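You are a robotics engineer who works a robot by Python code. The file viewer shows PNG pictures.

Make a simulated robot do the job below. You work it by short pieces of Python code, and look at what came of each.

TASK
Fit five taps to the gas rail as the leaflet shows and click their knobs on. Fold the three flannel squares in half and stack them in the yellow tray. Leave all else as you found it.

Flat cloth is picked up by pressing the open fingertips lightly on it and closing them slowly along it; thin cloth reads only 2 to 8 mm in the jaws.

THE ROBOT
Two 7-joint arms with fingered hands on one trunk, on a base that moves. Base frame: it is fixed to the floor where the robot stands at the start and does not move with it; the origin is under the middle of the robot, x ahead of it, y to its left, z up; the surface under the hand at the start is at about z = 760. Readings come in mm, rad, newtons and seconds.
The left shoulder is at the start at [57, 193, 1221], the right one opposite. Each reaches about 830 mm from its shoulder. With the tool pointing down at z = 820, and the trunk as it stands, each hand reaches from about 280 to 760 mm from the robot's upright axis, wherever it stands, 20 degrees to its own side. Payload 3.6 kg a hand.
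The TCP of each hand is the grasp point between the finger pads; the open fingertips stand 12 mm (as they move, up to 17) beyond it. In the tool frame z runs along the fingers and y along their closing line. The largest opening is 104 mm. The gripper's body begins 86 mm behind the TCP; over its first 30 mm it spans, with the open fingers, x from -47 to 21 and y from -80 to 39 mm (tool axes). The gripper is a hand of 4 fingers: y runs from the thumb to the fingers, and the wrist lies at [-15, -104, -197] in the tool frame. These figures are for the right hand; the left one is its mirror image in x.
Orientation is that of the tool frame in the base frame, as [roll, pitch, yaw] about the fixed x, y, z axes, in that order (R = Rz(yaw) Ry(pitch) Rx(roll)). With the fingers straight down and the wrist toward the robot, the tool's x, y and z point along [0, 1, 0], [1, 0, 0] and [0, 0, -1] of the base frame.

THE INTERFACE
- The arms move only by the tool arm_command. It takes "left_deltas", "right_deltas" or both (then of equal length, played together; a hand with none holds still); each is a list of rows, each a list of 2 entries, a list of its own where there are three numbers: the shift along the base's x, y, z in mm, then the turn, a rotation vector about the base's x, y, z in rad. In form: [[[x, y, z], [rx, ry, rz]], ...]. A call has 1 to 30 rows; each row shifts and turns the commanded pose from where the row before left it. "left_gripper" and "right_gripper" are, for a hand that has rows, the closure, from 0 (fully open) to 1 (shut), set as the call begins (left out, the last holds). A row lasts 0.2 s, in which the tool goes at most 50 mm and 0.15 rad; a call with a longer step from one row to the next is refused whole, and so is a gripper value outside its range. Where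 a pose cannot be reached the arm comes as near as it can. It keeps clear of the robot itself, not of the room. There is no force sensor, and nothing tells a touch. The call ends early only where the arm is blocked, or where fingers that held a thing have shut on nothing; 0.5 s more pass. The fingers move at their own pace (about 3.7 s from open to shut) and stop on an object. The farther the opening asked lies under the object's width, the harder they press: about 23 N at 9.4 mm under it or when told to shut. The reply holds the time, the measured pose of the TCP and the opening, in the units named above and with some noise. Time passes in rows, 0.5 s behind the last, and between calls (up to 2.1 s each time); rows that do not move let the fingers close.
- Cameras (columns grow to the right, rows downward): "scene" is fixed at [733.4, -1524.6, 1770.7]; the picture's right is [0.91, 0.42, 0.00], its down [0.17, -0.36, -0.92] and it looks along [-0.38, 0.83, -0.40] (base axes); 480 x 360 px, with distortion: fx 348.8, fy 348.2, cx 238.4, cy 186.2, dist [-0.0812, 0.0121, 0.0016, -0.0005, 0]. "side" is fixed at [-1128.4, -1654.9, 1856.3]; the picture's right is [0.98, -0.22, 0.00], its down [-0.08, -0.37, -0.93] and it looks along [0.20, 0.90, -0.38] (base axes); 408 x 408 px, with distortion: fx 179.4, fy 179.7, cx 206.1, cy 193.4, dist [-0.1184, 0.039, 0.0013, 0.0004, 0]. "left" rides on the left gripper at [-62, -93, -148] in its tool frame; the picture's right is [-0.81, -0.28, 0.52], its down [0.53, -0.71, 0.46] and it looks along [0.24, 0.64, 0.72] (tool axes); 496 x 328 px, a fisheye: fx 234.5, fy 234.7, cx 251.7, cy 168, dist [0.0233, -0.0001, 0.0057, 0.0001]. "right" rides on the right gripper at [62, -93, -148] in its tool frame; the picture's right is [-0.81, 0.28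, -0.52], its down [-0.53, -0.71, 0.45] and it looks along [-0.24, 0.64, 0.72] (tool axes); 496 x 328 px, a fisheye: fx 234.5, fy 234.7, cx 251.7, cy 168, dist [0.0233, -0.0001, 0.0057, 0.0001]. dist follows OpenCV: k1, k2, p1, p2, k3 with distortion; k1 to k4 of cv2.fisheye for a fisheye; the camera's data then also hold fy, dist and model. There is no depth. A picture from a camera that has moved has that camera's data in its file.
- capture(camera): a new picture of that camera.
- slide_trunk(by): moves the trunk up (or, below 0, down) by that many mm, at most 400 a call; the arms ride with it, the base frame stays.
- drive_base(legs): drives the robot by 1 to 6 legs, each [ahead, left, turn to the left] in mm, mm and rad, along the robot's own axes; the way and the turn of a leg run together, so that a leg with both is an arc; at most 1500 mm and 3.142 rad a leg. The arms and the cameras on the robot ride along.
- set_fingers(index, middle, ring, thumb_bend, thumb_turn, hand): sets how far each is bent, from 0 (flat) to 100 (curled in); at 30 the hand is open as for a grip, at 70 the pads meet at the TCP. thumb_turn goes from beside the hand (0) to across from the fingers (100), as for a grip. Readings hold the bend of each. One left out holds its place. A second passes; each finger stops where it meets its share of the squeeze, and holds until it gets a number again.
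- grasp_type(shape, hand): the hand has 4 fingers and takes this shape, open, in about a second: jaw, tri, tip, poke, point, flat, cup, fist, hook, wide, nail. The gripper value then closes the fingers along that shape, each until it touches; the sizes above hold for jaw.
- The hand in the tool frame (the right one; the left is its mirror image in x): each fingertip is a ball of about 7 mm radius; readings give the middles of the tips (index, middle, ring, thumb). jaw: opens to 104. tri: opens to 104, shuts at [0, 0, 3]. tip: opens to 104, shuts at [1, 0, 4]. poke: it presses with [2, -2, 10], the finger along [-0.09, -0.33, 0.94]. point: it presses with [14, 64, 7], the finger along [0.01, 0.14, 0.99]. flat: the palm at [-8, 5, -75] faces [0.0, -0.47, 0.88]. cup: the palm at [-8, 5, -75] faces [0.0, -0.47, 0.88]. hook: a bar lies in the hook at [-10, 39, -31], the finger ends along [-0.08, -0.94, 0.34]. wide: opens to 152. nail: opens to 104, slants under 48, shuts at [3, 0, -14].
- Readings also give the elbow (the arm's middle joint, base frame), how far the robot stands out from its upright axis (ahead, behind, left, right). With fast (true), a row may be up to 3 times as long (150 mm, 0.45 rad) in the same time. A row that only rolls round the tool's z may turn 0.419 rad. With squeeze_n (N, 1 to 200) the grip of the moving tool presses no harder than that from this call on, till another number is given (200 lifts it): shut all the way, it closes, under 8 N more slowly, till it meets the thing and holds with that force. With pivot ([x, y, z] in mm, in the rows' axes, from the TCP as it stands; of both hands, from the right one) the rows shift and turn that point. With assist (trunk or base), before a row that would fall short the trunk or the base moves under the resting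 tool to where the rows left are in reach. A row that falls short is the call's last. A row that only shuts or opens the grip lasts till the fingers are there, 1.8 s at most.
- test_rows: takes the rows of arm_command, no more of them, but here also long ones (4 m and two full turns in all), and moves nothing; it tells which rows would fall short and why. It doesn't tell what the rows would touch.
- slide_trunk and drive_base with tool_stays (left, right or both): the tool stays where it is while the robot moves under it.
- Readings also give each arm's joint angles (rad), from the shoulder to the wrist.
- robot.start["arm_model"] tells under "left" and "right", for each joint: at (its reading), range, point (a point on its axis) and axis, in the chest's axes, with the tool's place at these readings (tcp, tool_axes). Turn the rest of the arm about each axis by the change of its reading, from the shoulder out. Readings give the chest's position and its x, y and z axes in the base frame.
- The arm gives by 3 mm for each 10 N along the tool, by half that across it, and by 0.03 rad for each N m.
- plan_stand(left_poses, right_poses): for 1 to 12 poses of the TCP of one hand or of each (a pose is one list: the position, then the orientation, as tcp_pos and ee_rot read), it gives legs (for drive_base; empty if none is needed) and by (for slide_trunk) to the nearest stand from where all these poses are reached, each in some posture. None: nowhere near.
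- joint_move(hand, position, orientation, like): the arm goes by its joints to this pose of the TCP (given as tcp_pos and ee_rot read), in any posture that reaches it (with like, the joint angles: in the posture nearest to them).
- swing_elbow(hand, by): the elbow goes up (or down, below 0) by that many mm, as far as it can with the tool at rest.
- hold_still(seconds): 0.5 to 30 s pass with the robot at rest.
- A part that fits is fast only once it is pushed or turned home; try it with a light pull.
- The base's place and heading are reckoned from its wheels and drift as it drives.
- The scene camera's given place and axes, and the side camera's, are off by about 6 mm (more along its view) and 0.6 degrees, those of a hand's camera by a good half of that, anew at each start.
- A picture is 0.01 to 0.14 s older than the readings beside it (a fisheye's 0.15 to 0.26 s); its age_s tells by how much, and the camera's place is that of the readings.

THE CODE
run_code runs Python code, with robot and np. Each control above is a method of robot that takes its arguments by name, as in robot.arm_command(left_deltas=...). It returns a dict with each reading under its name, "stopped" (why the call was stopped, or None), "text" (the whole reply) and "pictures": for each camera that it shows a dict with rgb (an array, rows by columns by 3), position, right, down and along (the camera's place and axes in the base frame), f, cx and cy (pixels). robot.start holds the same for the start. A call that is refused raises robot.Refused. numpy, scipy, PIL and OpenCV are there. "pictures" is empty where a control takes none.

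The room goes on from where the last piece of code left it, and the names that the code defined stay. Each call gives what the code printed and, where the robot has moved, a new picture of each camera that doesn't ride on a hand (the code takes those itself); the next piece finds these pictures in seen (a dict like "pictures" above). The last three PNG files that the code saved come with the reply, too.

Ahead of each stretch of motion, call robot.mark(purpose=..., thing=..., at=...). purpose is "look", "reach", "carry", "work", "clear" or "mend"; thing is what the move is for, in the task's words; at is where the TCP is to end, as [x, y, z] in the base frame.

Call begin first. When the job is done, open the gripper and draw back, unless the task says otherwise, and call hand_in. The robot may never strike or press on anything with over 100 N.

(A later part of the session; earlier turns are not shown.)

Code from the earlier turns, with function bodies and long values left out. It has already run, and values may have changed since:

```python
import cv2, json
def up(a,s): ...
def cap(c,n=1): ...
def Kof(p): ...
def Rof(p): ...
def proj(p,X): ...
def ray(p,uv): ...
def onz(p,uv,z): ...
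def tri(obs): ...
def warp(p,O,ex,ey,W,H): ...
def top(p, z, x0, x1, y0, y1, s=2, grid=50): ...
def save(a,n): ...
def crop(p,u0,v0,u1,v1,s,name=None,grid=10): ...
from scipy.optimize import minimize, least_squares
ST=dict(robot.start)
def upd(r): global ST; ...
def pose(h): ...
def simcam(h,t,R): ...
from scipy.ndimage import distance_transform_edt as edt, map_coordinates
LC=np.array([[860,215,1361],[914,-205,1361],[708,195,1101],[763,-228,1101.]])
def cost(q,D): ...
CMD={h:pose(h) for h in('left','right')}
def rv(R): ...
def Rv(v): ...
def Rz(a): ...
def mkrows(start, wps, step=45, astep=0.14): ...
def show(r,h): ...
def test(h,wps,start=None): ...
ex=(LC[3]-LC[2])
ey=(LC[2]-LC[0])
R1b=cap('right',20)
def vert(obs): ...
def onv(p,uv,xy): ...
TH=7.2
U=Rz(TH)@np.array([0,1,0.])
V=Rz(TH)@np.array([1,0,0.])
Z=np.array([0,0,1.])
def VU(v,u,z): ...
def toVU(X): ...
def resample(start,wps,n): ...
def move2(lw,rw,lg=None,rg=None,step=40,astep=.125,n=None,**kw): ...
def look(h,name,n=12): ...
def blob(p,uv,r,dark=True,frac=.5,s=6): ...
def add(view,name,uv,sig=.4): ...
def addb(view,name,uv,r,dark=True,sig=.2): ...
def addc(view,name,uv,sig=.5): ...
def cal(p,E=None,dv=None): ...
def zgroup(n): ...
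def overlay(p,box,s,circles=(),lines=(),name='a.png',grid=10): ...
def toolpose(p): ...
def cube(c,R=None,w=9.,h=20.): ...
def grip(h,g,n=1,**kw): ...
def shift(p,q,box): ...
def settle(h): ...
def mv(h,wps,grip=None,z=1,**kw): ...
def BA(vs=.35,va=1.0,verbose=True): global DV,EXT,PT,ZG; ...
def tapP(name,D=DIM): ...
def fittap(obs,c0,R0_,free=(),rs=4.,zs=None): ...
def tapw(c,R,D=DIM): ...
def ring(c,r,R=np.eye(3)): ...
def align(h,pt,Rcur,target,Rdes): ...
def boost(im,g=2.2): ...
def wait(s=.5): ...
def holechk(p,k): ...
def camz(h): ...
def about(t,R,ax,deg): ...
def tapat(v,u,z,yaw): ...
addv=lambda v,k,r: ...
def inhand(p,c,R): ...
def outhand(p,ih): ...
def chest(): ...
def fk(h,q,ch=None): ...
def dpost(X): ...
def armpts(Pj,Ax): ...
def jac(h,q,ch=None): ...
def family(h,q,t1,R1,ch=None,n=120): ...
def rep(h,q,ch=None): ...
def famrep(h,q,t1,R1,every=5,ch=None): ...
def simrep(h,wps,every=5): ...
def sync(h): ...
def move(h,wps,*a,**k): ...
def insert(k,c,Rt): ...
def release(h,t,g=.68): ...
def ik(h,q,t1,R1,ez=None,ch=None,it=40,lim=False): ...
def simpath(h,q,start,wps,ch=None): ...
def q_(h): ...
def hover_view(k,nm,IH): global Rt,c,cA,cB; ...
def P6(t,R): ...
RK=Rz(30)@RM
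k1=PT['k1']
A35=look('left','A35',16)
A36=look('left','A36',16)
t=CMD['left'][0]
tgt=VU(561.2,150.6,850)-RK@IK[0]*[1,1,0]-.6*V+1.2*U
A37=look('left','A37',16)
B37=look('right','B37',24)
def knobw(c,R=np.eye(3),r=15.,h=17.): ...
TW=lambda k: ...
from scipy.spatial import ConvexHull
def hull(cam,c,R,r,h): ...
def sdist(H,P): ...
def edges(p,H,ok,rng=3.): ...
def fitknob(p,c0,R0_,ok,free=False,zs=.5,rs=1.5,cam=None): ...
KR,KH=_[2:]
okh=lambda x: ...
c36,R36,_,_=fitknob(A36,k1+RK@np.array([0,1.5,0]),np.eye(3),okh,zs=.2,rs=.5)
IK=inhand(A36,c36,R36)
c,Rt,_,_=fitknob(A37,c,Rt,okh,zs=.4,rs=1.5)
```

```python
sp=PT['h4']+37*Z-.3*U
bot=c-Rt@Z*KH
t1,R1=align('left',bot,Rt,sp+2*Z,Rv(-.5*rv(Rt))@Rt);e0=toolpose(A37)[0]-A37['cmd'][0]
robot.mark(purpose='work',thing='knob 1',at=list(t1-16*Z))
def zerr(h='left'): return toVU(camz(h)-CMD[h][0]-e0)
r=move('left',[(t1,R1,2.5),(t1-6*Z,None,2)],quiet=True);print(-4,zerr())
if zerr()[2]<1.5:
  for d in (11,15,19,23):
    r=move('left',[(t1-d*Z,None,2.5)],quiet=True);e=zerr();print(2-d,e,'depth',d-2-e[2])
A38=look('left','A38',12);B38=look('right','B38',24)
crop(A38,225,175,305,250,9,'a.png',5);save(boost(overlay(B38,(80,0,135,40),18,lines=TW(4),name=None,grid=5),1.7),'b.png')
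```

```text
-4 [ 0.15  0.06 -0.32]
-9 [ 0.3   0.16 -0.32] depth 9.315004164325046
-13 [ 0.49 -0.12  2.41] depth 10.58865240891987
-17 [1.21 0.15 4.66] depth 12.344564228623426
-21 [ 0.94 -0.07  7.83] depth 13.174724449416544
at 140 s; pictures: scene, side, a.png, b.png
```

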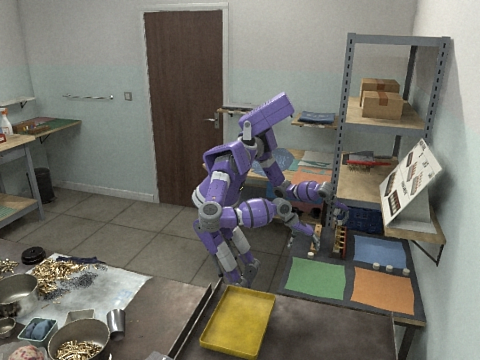

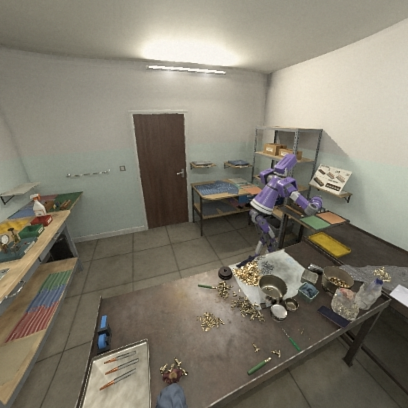

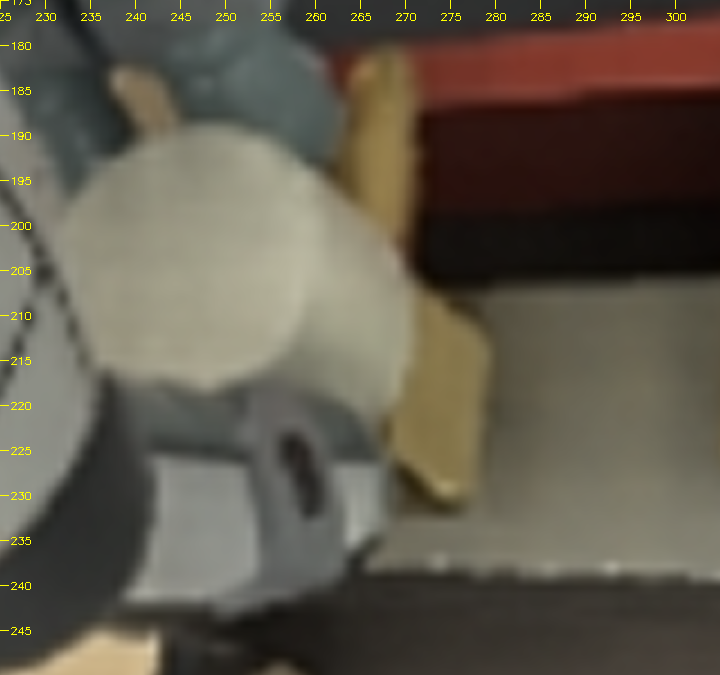

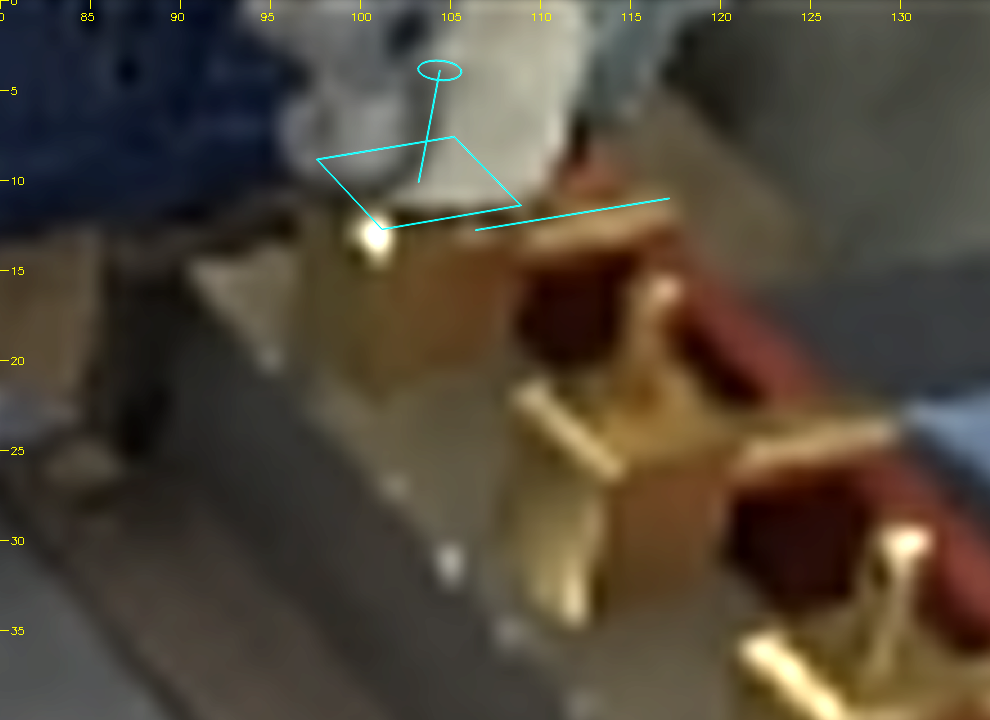

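```python
r=move('left',[(t1-9*Z,None,5)],quiet=True);wait();print(zerr())
A39=look('left','A39',12);B39=look('right','B39',24)
save(np.hstack([overlay(p,(225,165,305,245),9,lines=tapw(PT['h4']+22.4*Z,Rz(TH))[:8],name=None,grid=5) for p in (A38,A39)]),'a.png')
save(boost(np.hstack([overlay(p,(88,0,125,30),19,lines=tapw(PT['h4']+22.4*Z,Rz(TH))[:8],name=None,grid=5) for p in (B38,B39)]),1.7),'b.png')
```

```text
[-0.2  0.  -0.4]
at 141 s; pictures: scene, side, a.png, b.png
```

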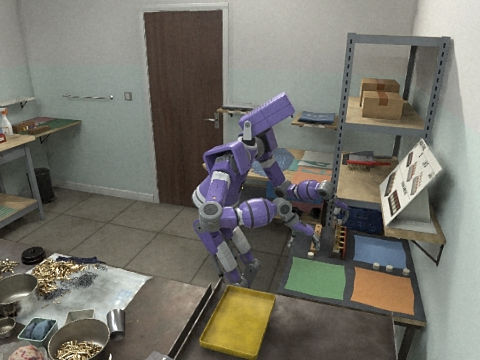

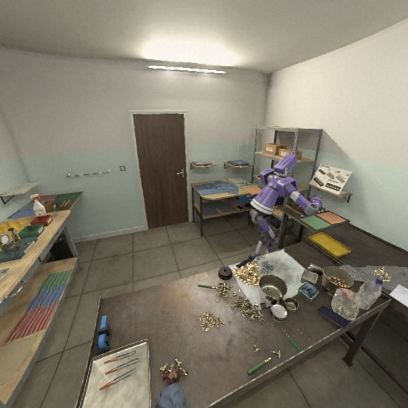

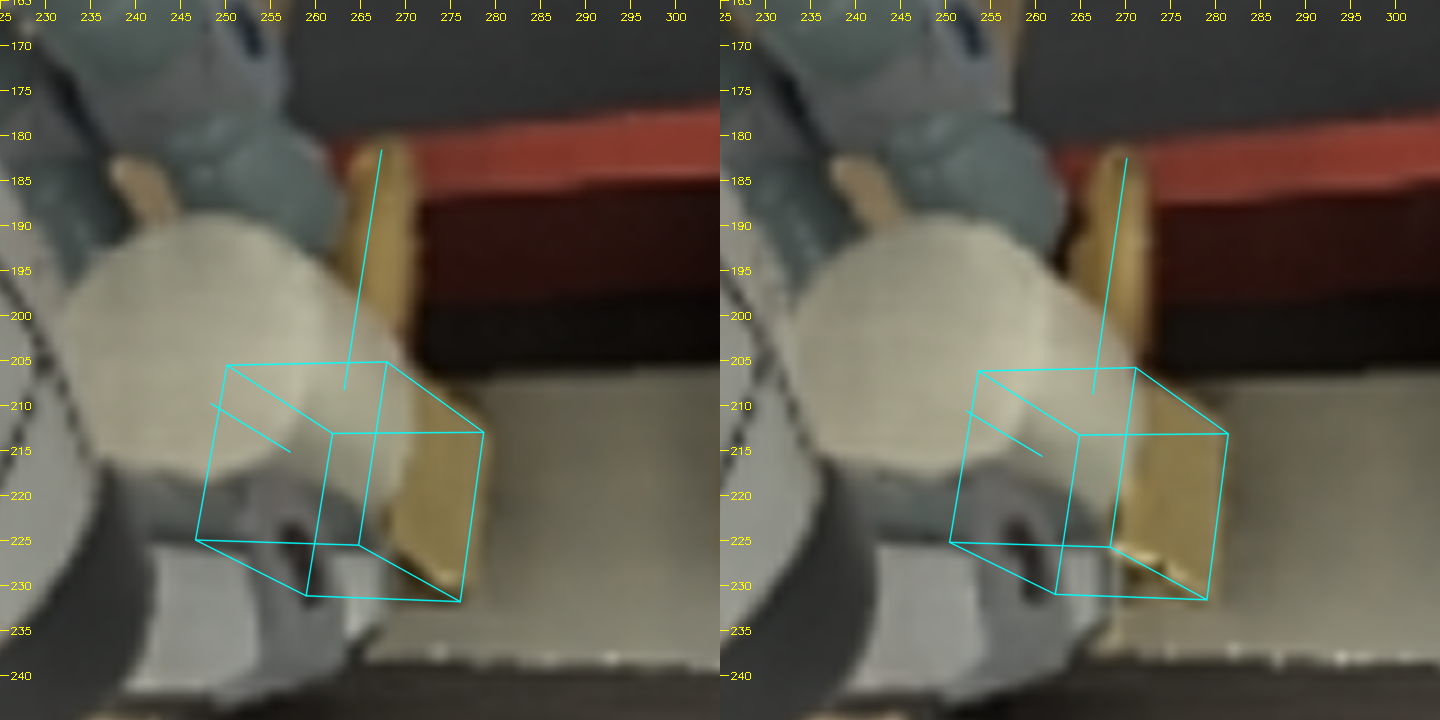

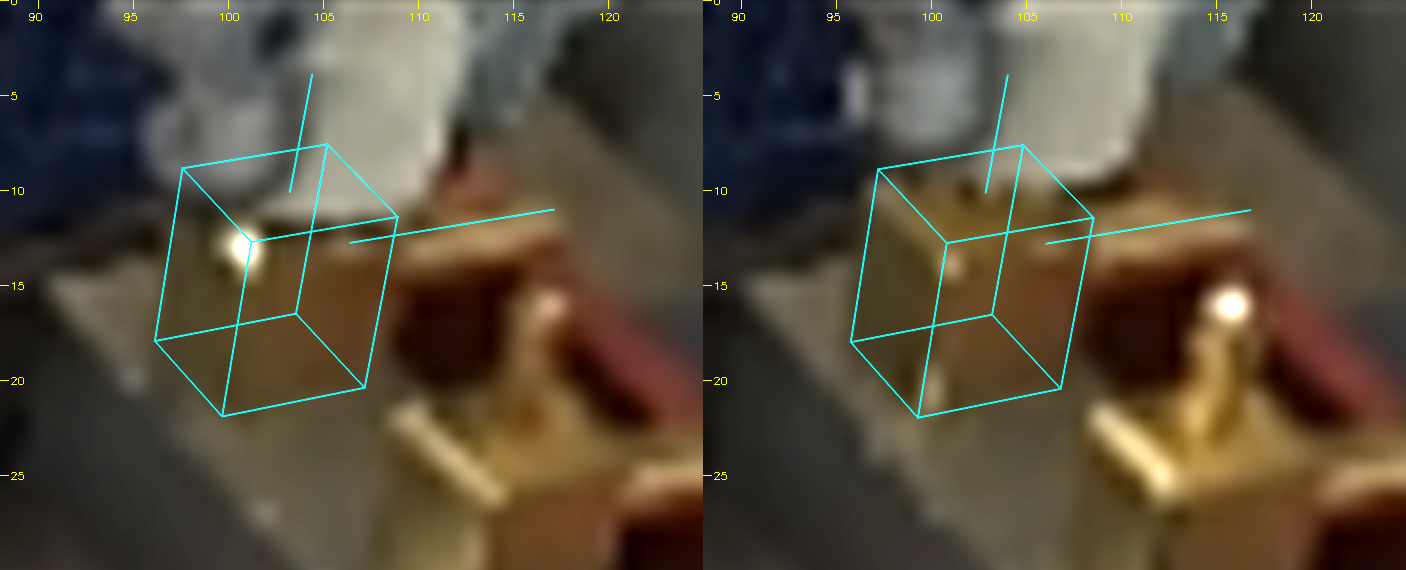

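```python
im=warp(R1b,LC[0]+ex*(90/1300-.04)+ey*(550/920-.04),ex/1300/2.4,ey/920/2.4,1440,860)
for x in range(0,1440,100): cv2.line(im,(x,0),(x,10),(0,0,255),1);cv2.putText(im,str(x),(x,22),0,.4,(0,0,255),1)
for y in range(0,860,100): cv2.line(im,(0,y),(10,y),(0,0,255),1);cv2.putText(im,str(y),(12,y),0,.4,(0,0,255),1)
save(im,'a.png');print(np.linalg.norm(ex)/1300,np.linalg.norm(ey)/920)
save(warp(R1b,LC[0]+ex*(910/1300-.04)+ey*(110/920-.04),ex/3900,ey/2760,1260,1200),'b.png')
c,Rt=outhand(A38,IK);_=fitknob(A38,VU(561.2,150.6,837.5),np.eye(3),okh,zs=3,rs=1.)
def zfit(p,xy):
    cam=cal(p);c=np.array([*xy[:2],838.]);best=None
    E=edges(p,hull(cam,_[0],np.eye(3),KR,KH),okh)
    s=least_squares(lambda x:np.r_[sdist(hull(cam,np.array([xy[0]+x[1],xy[1]+x[2],x[0]]),np.eye(3),KR,KH),E)/.5,x[1:]/.3],[838.,0,0],loss='soft_l1');return s.x
print(zfit(A38,PT['h4']),zfit(A39,PT['h4']))
```

```text
0.3281235876272787 0.32808086052023444
knob top [562.06 150.61 835.92] bottom [562.03 150.68 817.78] tilt [0.21 0.08 0.  ] r,h 14.86 18.13 n 39 rms 0.25
[836.33   0.7   -0.12] [840.03   0.08  -0.05]
at 141 s; pictures: a.png, b.png
```

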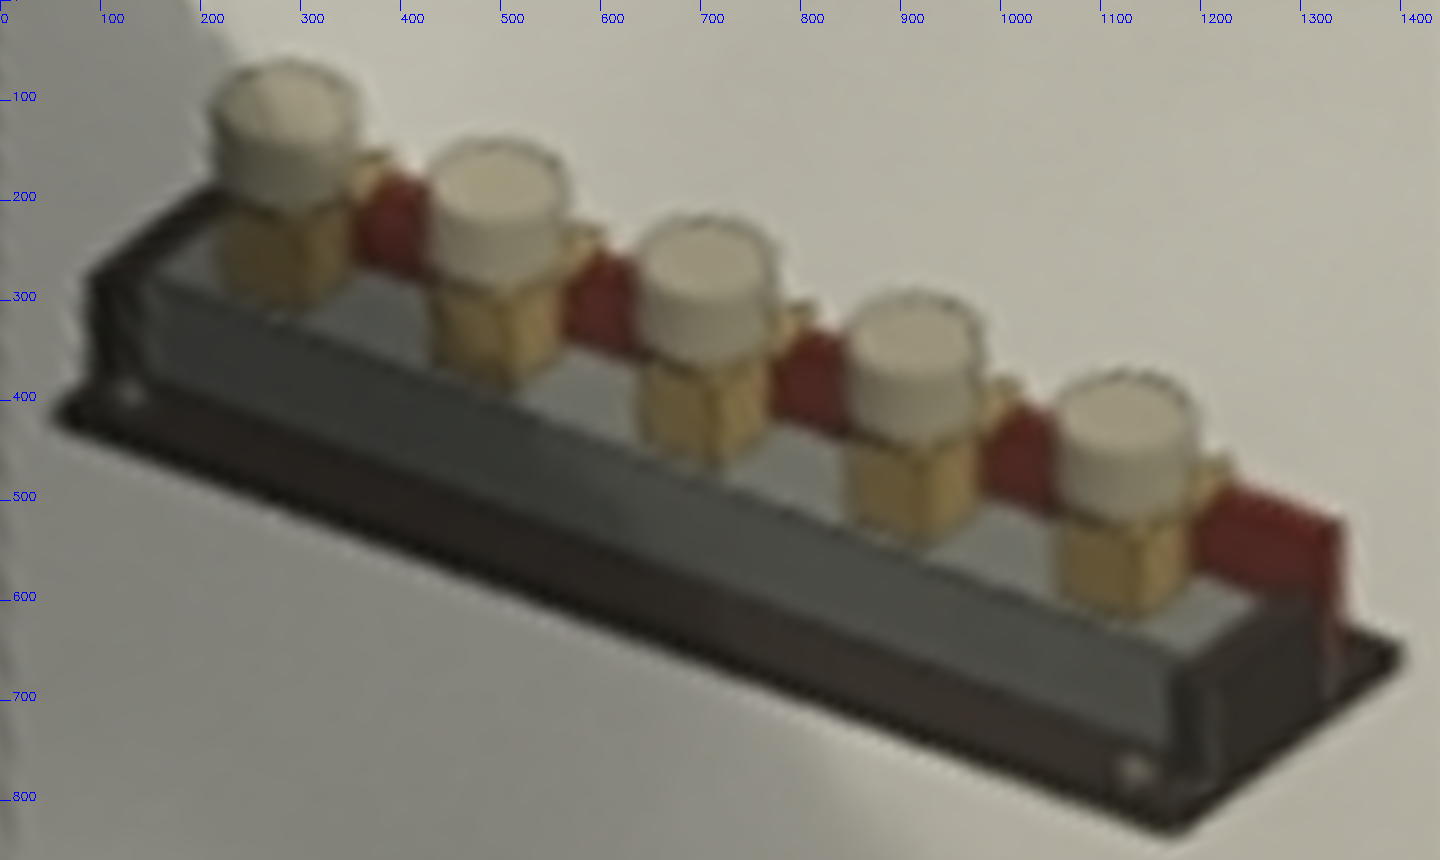

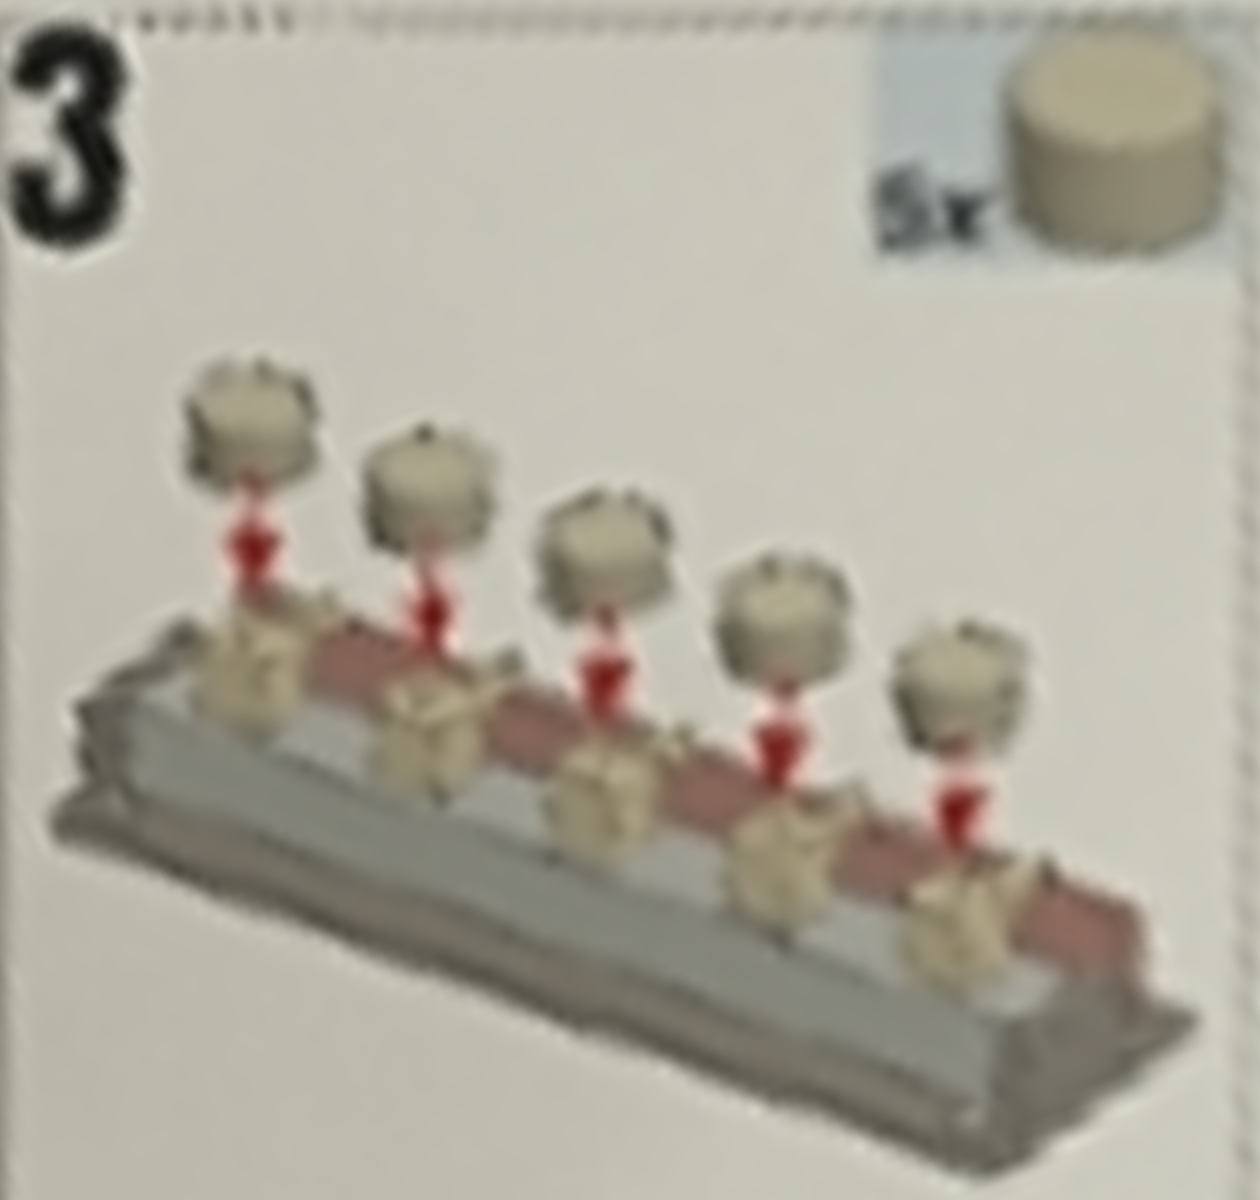

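```python
r=move('left',[(t1+3*Z,None,6),(t1-4*Z,None,3),(t1-10*Z,None,4)],quiet=True);print(8,zerr())
for d in (13,15,17,20):
    r=move('left',[(t1-(d+2)*Z,None,2.5)],quiet=True);e=zerr();print(d,e,'depth',d-e[2],'F',(e[2]+.3)/.3)
AA=[look('left','A40',8)]
for d in (11,10,9.3):
    r=move('left',[(t1-(d+2)*Z,None,3)],quiet=True);wait();e=zerr();print(d,e,'depth',d-e[2],'F',(e[2]+.3)/.3)
    AA.append(look('left','A40_%d'%d,8));print(zfit(AA[-1],PT['h4']))
    if e[2]<-1.5:break
save(np.hstack([overlay(p,(245,175,290,240),8,lines=tapw(PT['h4']+22.4*Z,Rz(TH))[:8],name=None,grid=5) for p in AA]),'a.png')
```

```text
8 [ 0.47  0.25 -0.29]
13 [0.63 0.35 1.48] depth 11.52378751265337 F 5.920708291155431
15 [0.39 0.03 2.68] depth 12.323629787461869 F 9.921234041793772
17 [ 0.62 -0.06  4.44] depth 12.560274504715267 F 15.799084984282445
20 [ 0.92 -0.04  6.8 ] depth 13.204863360319564 F 23.650455465601453
11 [-0.09 -0.39 -0.07] depth 11.068176767678551 F 0.7727441077381627
[836.71  -0.3    0.2 ]
10 [-0.   -0.23  0.1 ] depth 9.897692727630556 F 1.3410242412314801
[838.01  -0.33   0.17]
9.3 [ 0.2  -0.23  0.42] depth 8.881942459531889 F 2.3935251348937077
[839.14  -0.14   0.11]
at 148 s; pictures: scene, side, a.png
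```

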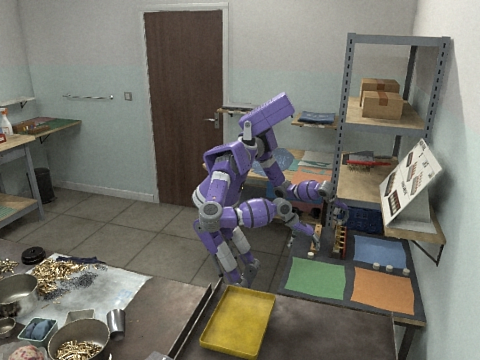

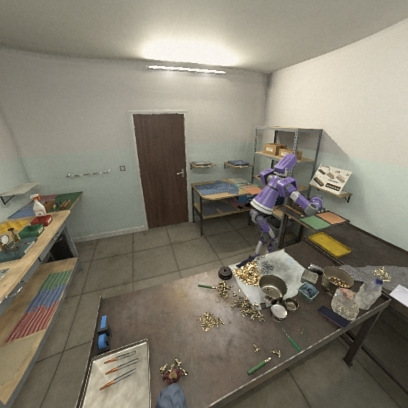

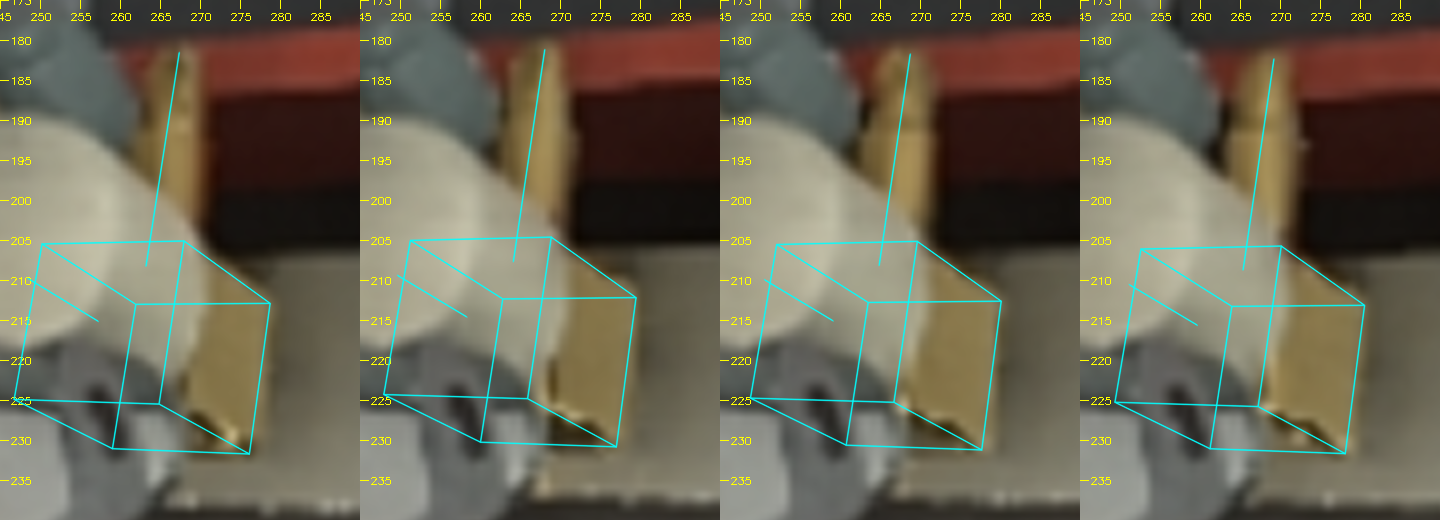

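```python
for d in (20,23,26,29):
    r=move('left',[(t1-(d+2)*Z-.05*d*V,None,3.5)],quiet=True);e=zerr();A=look('left','tmp',6);print(d,e,'depth',round(d-e[2],2),'F',round((e[2]+.3)/.3),'knob',zfit(A,PT['h4']),ST['left_fingertips'])
wait();e=zerr();A41=look('left','A41',10);B41=look('right','B41',24);print(e,zfit(A41,PT['h4']))
overlay(A41,(225,165,305,245),9,lines=tapw(PT['h4']+22.4*Z,Rz(TH))[:8],name='a.png',grid=5)
save(boost(np.hstack([overlay(p,(88,0,125,30),19,lines=tapw(PT['h4']+22.4*Z,Rz(TH))[:8],name=None,grid=5) for p in (B38,B41)]),1.7),'b.png')
```

```text
20 [1.33 0.03 6.77] depth 13.23 F 24 knob [836.06  -0.23   0.21] [[-8.2, 16.3, 2.5], [9.0, 18.6, 3.5], [25.5, -5.0, -66.1], [1.0, -18.5, 2.8]]
23 [1.95 0.18 8.68] depth 14.32 F 30 knob [835.91   0.17  -0.01] [[-8.2, 16.3, 2.5], [9.0, 18.6, 3.5], [25.5, -5.0, -66.1], [1.0, -18.5, 2.8]]
26 [ 2.27  0.28 11.32] depth 14.68 F 39 knob [835.68  -0.1    0.14] [[-8.2, 16.3, 2.5], [9.0, 18.6, 3.5], [25.5, -5.0, -66.1], [1.0, -18.5, 2.8]]
29 [ 2.03  0.58 13.41] depth 15.59 F 46 knob [835.33   0.13  -0.07] [[-9.2, 15.8, 3.3], [9.0, 18.6, 3.5], [25.5, -5.0, -66.1], [0.6, -18.1, 1.5]]
[ 2.16  0.73 13.28] [835.81   0.06   0.02]
at 151 s; pictures: scene, side, a.png, b.png
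```

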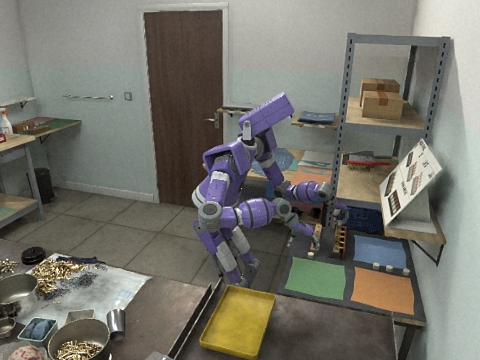

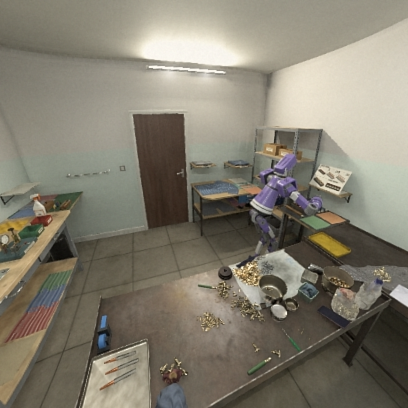

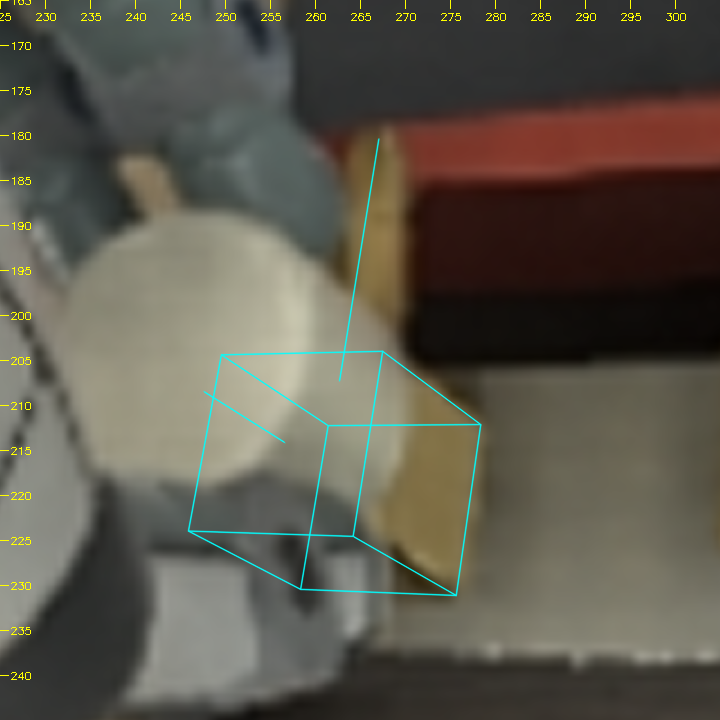

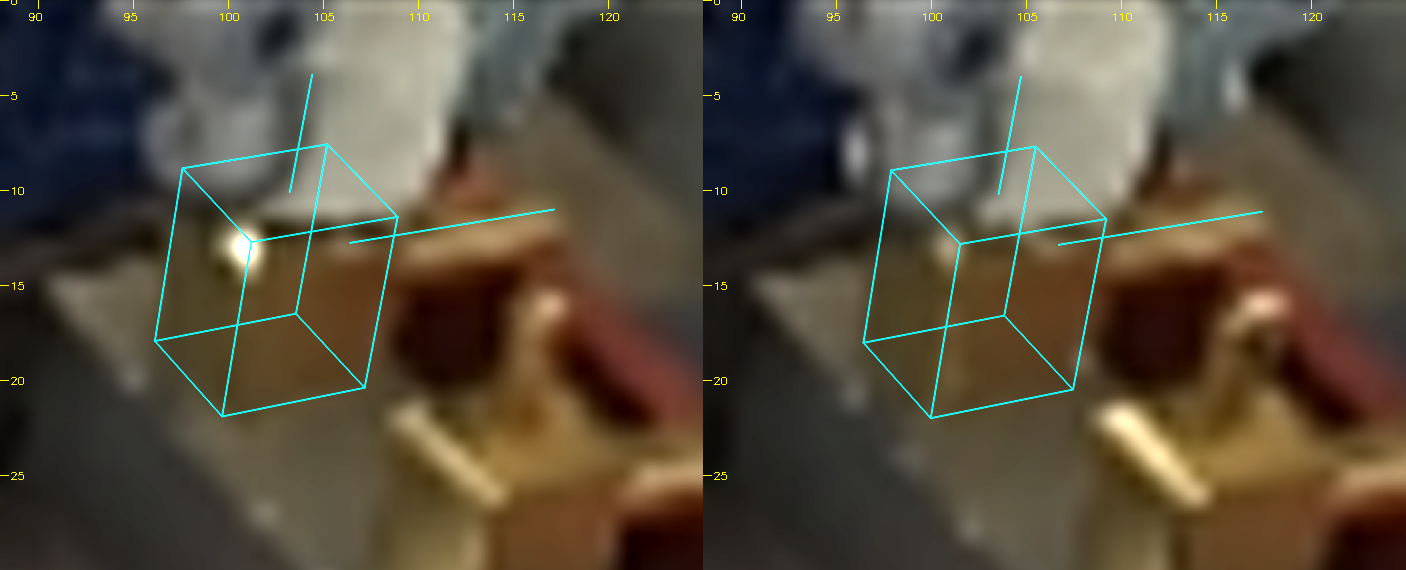

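```python
AA=[]
for d in (13,11.5,10):
    r=move('left',[(t1-(d+2)*Z,None,5)],quiet=True);wait();e=zerr();AA.append(look('left','A42_%d'%d,8));print(d,e,'depth',round(d-e[2],2),'F',round((e[2]+.3)/.3,1),zfit(AA[-1],PT['h4']))
    if e[2]<-1.3:break
save(np.hstack([overlay(p,(245,175,290,240),10,lines=tapw(PT['h4']+22.4*Z,Rz(TH))[:8],name=None,grid=5) for p in AA]),'a.png')
```

```text
13 [ 1.37  0.41 -0.45] depth 13.45 F -0.5 [836.91   1.15  -0.01]
11.5 [ 0.87  0.39 -0.43] depth 11.93 F -0.4 [838.19   0.76  -0.01]
10 [ 1.33  0.65 -0.21] depth 10.21 F 0.3 [840.31   0.97  -0.13]
at 155 s; pictures: scene, side, a.png
```

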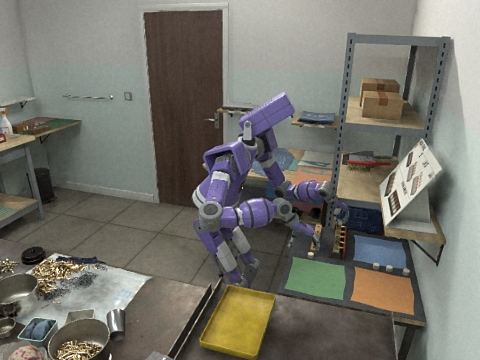

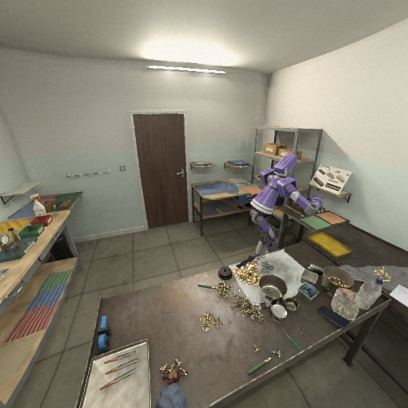

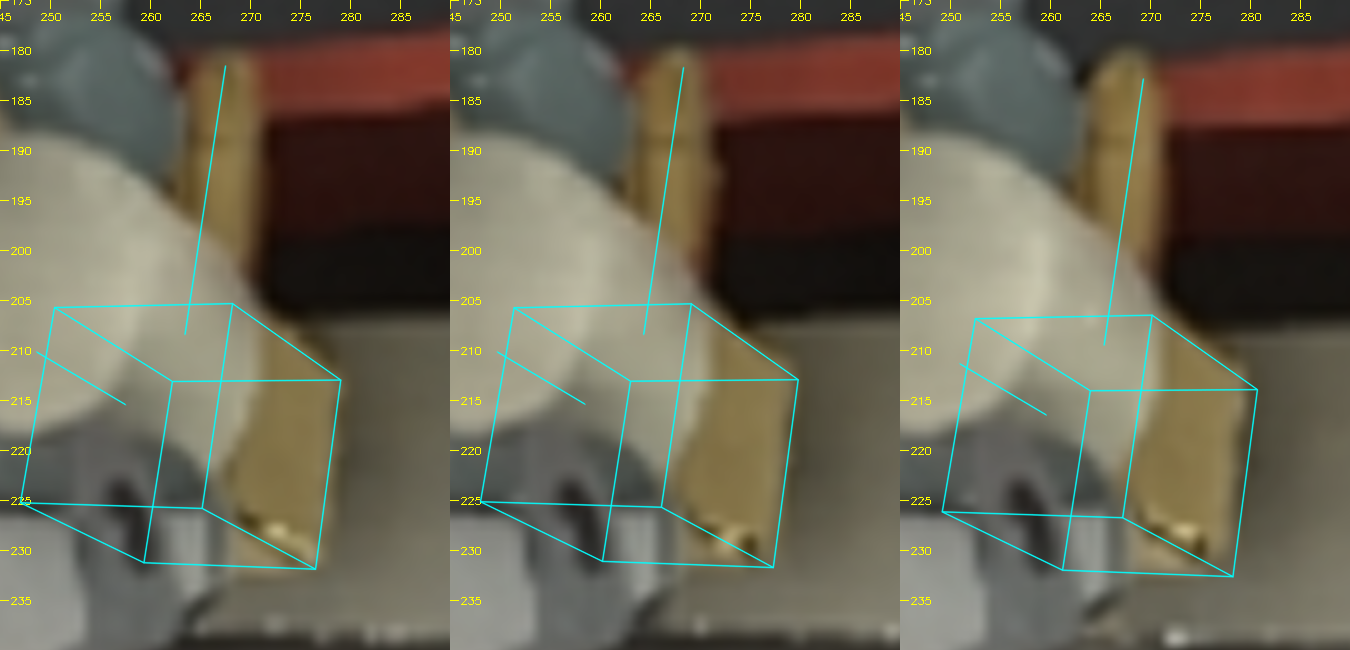

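```python
r=move('left',[(t1-19*Z-.8*V,None,4)],quiet=True);print(zerr())
robot.mark(purpose='clear',thing='knob 1',at=list(t1+10*Z))
release('left',t1-16*Z-.8*V,.55)
A43=look('left','A43',10)
r=move('left',[(t1+10*Z-.8*V,None,14)],quiet=True)
h3=PT['h3'];tp=VU(*toVU(h3)[:2],845)-RK@np.array([0,2.5,0])-e0*[1,1,0]
robot.mark(purpose='work',thing='tap 3',at=list(tp-20*Z))
r=move('left',[(tp+8*Z,RK,12),(tp,RK,3)],grip=1.0);grip('left',1.0)
A44=look('left','A44',10);B44=look('right','B44',24);t,R=toolpose(A44)
overlay(A43,(225,165,305,245),8,lines=tapw(PT['h4']+22.4*Z,Rz(TH))[:8]+knobw(PT['h4']+44*Z,h=18),name='c.png',grid=5)
overlay(A44,(225,175,305,245),10,[(t+R@np.array(x),7) for x in A44['tips']],lines=tapw(PT['h3']+22.4*Z,Rz(TH))[:8],name='a.png',grid=5)
save(boost(crop(B44,85,0,145,45,16,None,5),1.7),'b.png')
```

```text
[1.7  0.45 2.83]
left t=157.2 stopped: None tcp [537.  217.7 830.5] err [ 1.43 -0.49  0.58] rot err [-0.18  0.05 -0.12] grip 45.8
[[-10.1, 29.8, 4.3], [9.0, 30.8, 3.9], [25.5, -6.9, -55.6], [-0.3, -31.5, 3.0]]
left t=160.0 stopped: None tcp [543.7 165.4 845.9] err [ 1.81 -0.64  0.9 ] rot err [-0.06  0.07 -0.  ] grip 0.0
left t=160.6 stopped: None tcp [543.6 165.3 845.9] err [ 1.71 -0.74  0.9 ] rot err [-0.06  0.07 -0.  ] grip 0.0
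[[-9.3, 3.4, 3.7], [7.8, 3.5, 3.4], [24.8, -7.5, -60.6], [0.0, -5.8, 2.6]]
at 161 s; pictures: scene, side, c.png, a.png, b.png
```

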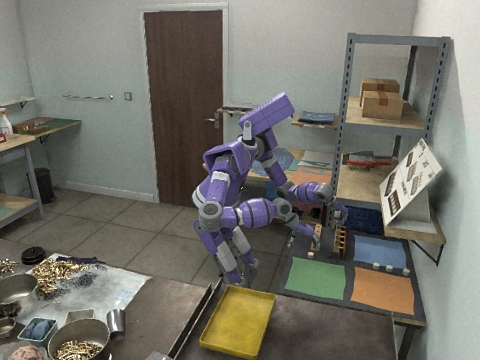

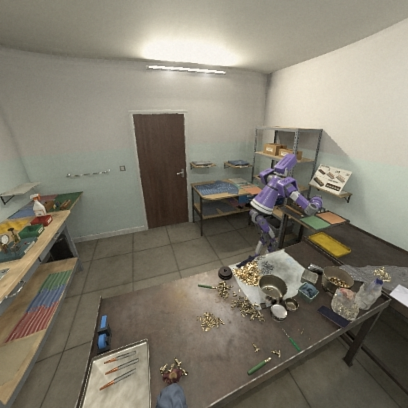

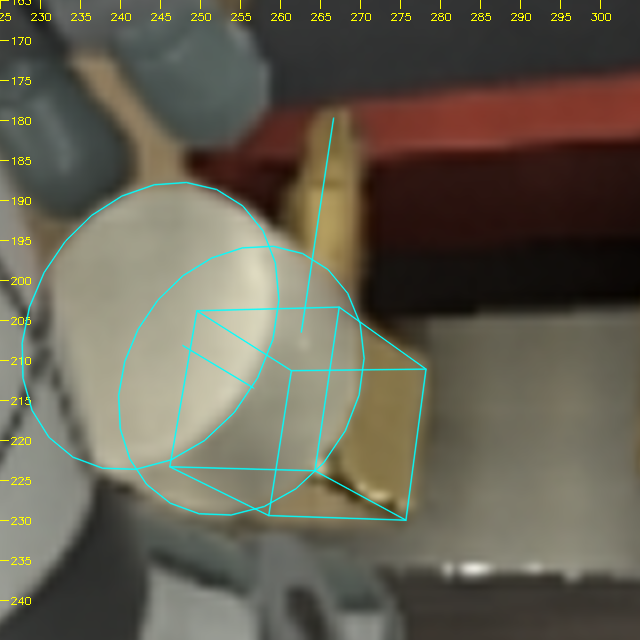

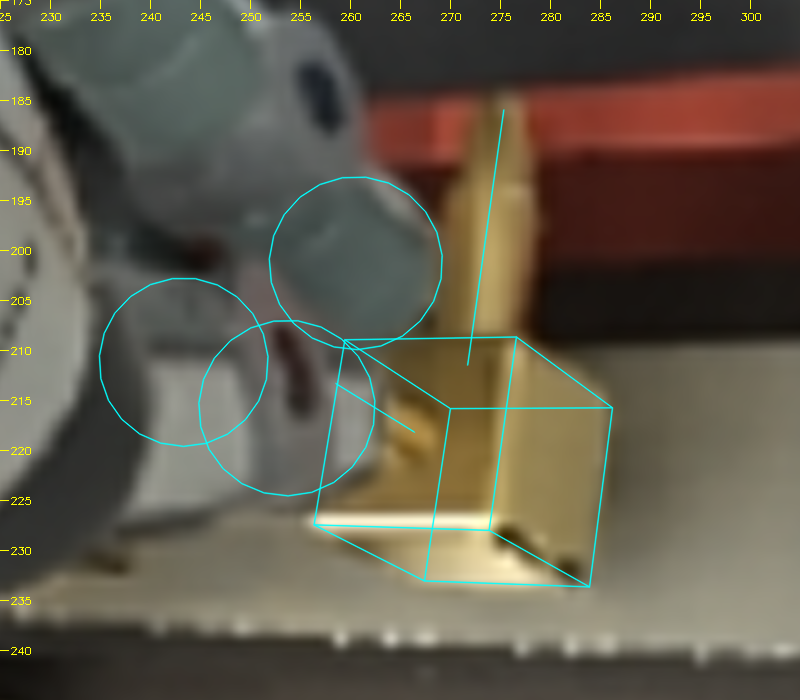

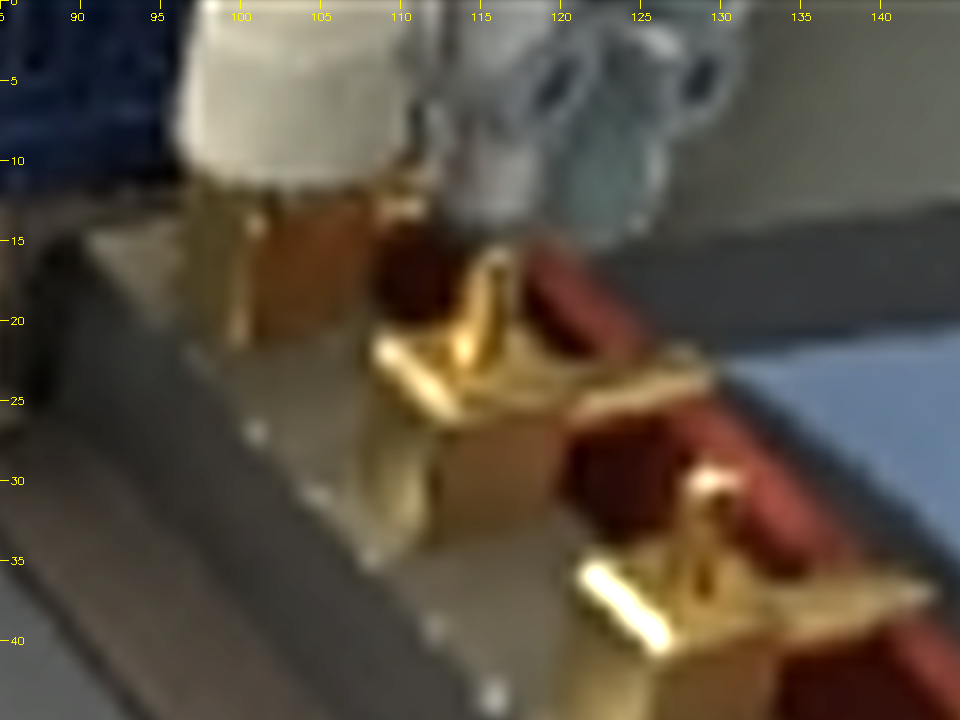

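```python
e0=toolpose(A44)[0]-A44['cmd'][0];print(toVU(e0),toVU(toolpose(A44)[0]),ST['robot x, y, heading'])
tp=tp-.7*V
z=828;F=0
while F<60 and z>795:
    r=move('left',[(np.r_[tp[:2],z]-.08*max(0,825-z)*V,None,3.5)],quiet=True);e=zerr();F=e[2]/.3
    print(z,e,'F',round(F),'z',round(z+e[2]+e0[2],1),ST['left_fingertips'])
    z-=min(9,max(2,(68-F)*.33))
A45=look('left','A45',10);B45=look('right','B45',24);t,R=toolpose(A45)
overlay(A45,(225,175,305,245),10,lines=tapw(PT['h3']+22.4*Z,Rz(TH))[:8],name='a.png',grid=5)
save(boost(overlay(B45,(85,0,145,45),16,lines=tapw(PT['h3']+22.4*Z,Rz(TH))[:8],name=None,grid=5),1.7),'b.png')
```

```text
[ 1.61 -1.74  0.48] [560.03  95.07 845.48] [0.9, -1.4, 0.002]
828 [-0.21 -0.19  0.  ] F 0 z 828.5 [[-7.5, 1.0, 4.3], [8.6, 1.5, 3.4], [25.4, -5.5, -59.1], [-1.2, -4.0, 2.3]]
819 [-0.85 -0.37  5.5 ] F 18 z 825.0 [[-10.1, 1.3, 4.5], [8.0, -3.0, 2.6], [25.2, -5.3, -63.1], [-1.9, -4.3, 2.0]]
810 [-0.47 -0.95 13.89] F 46 z 824.4 [[-9.0, -0.2, 2.8], [9.0, -3.3, 2.1], [24.9, -3.8, -64.4], [-0.7, -4.0, 1.7]]
802.837276305502 [ 0.08 -1.25 20.98] F 70 z 824.3 [[-8.9, -0.6, 3.8], [9.0, -3.3, 2.1], [25.2, -4.3, -65.4], [0.0, -3.2, 1.6]]
at 165 s; pictures: scene, side, a.png, b.png
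```

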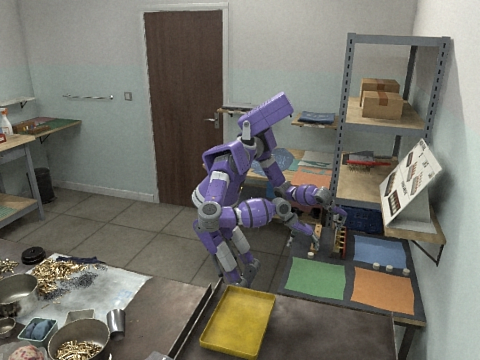

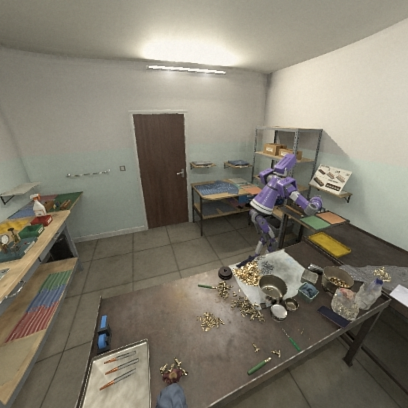

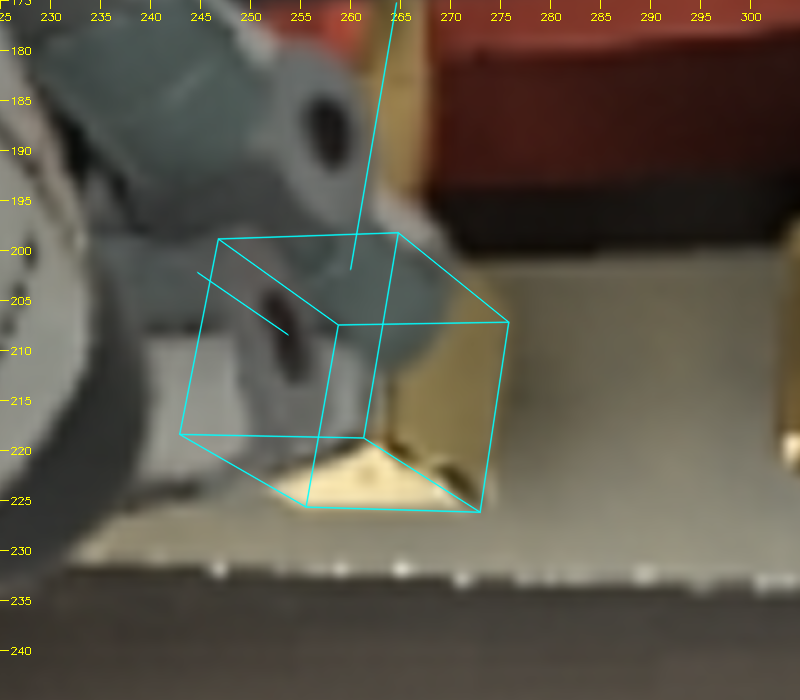

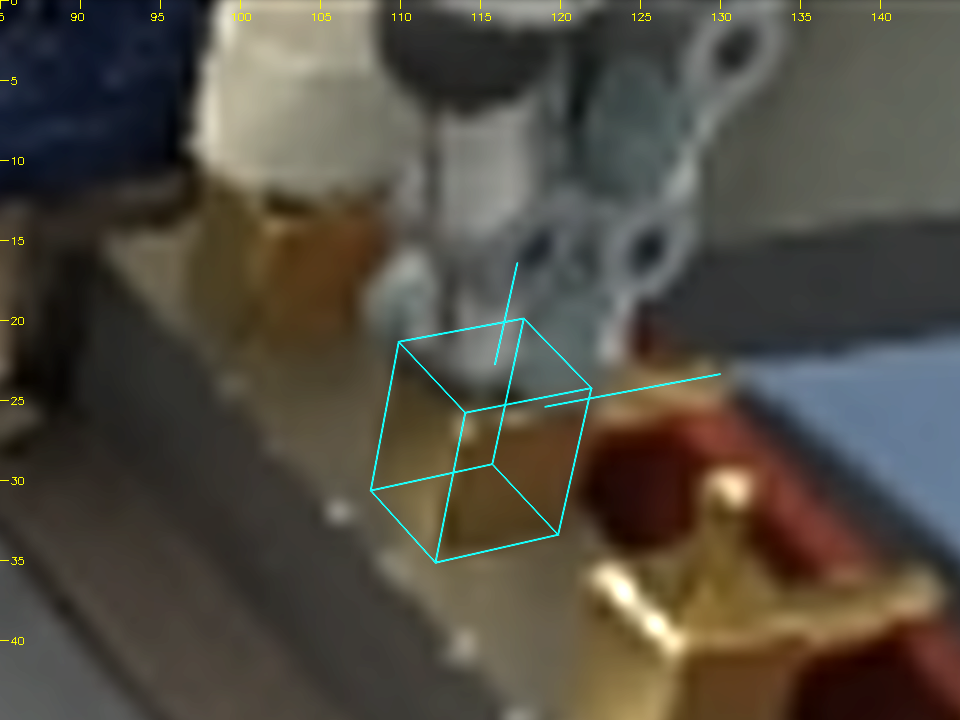

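```python
r=move('left',[(np.r_[tp[:2],824.5],None,7),(np.r_[tp[:2],829],None,3)],quiet=True);wait();print(zerr(),ST['left_fingertips'])
A46=look('left','A46',10);B46=look('right','B46',24)
overlay(A46,(225,175,305,245),10,lines=tapw(PT['h3']+22.4*Z,Rz(TH))[:8],name='a.png',grid=5)
save(boost(overlay(B46,(85,0,145,45),16,lines=tapw(PT['h3']+22.4*Z,Rz(TH))[:8],name=None,grid=5),1.7),'b.png')
```

```text
[-0.04  0.43  0.05] [[-8.5, -0.9, 3.3], [9.5, -3.2, 3.1], [25.1, -3.0, -65.2], [-0.8, -3.6, 2.5]]
at 167 s; pictures: scene, side, a.png, b.png
```

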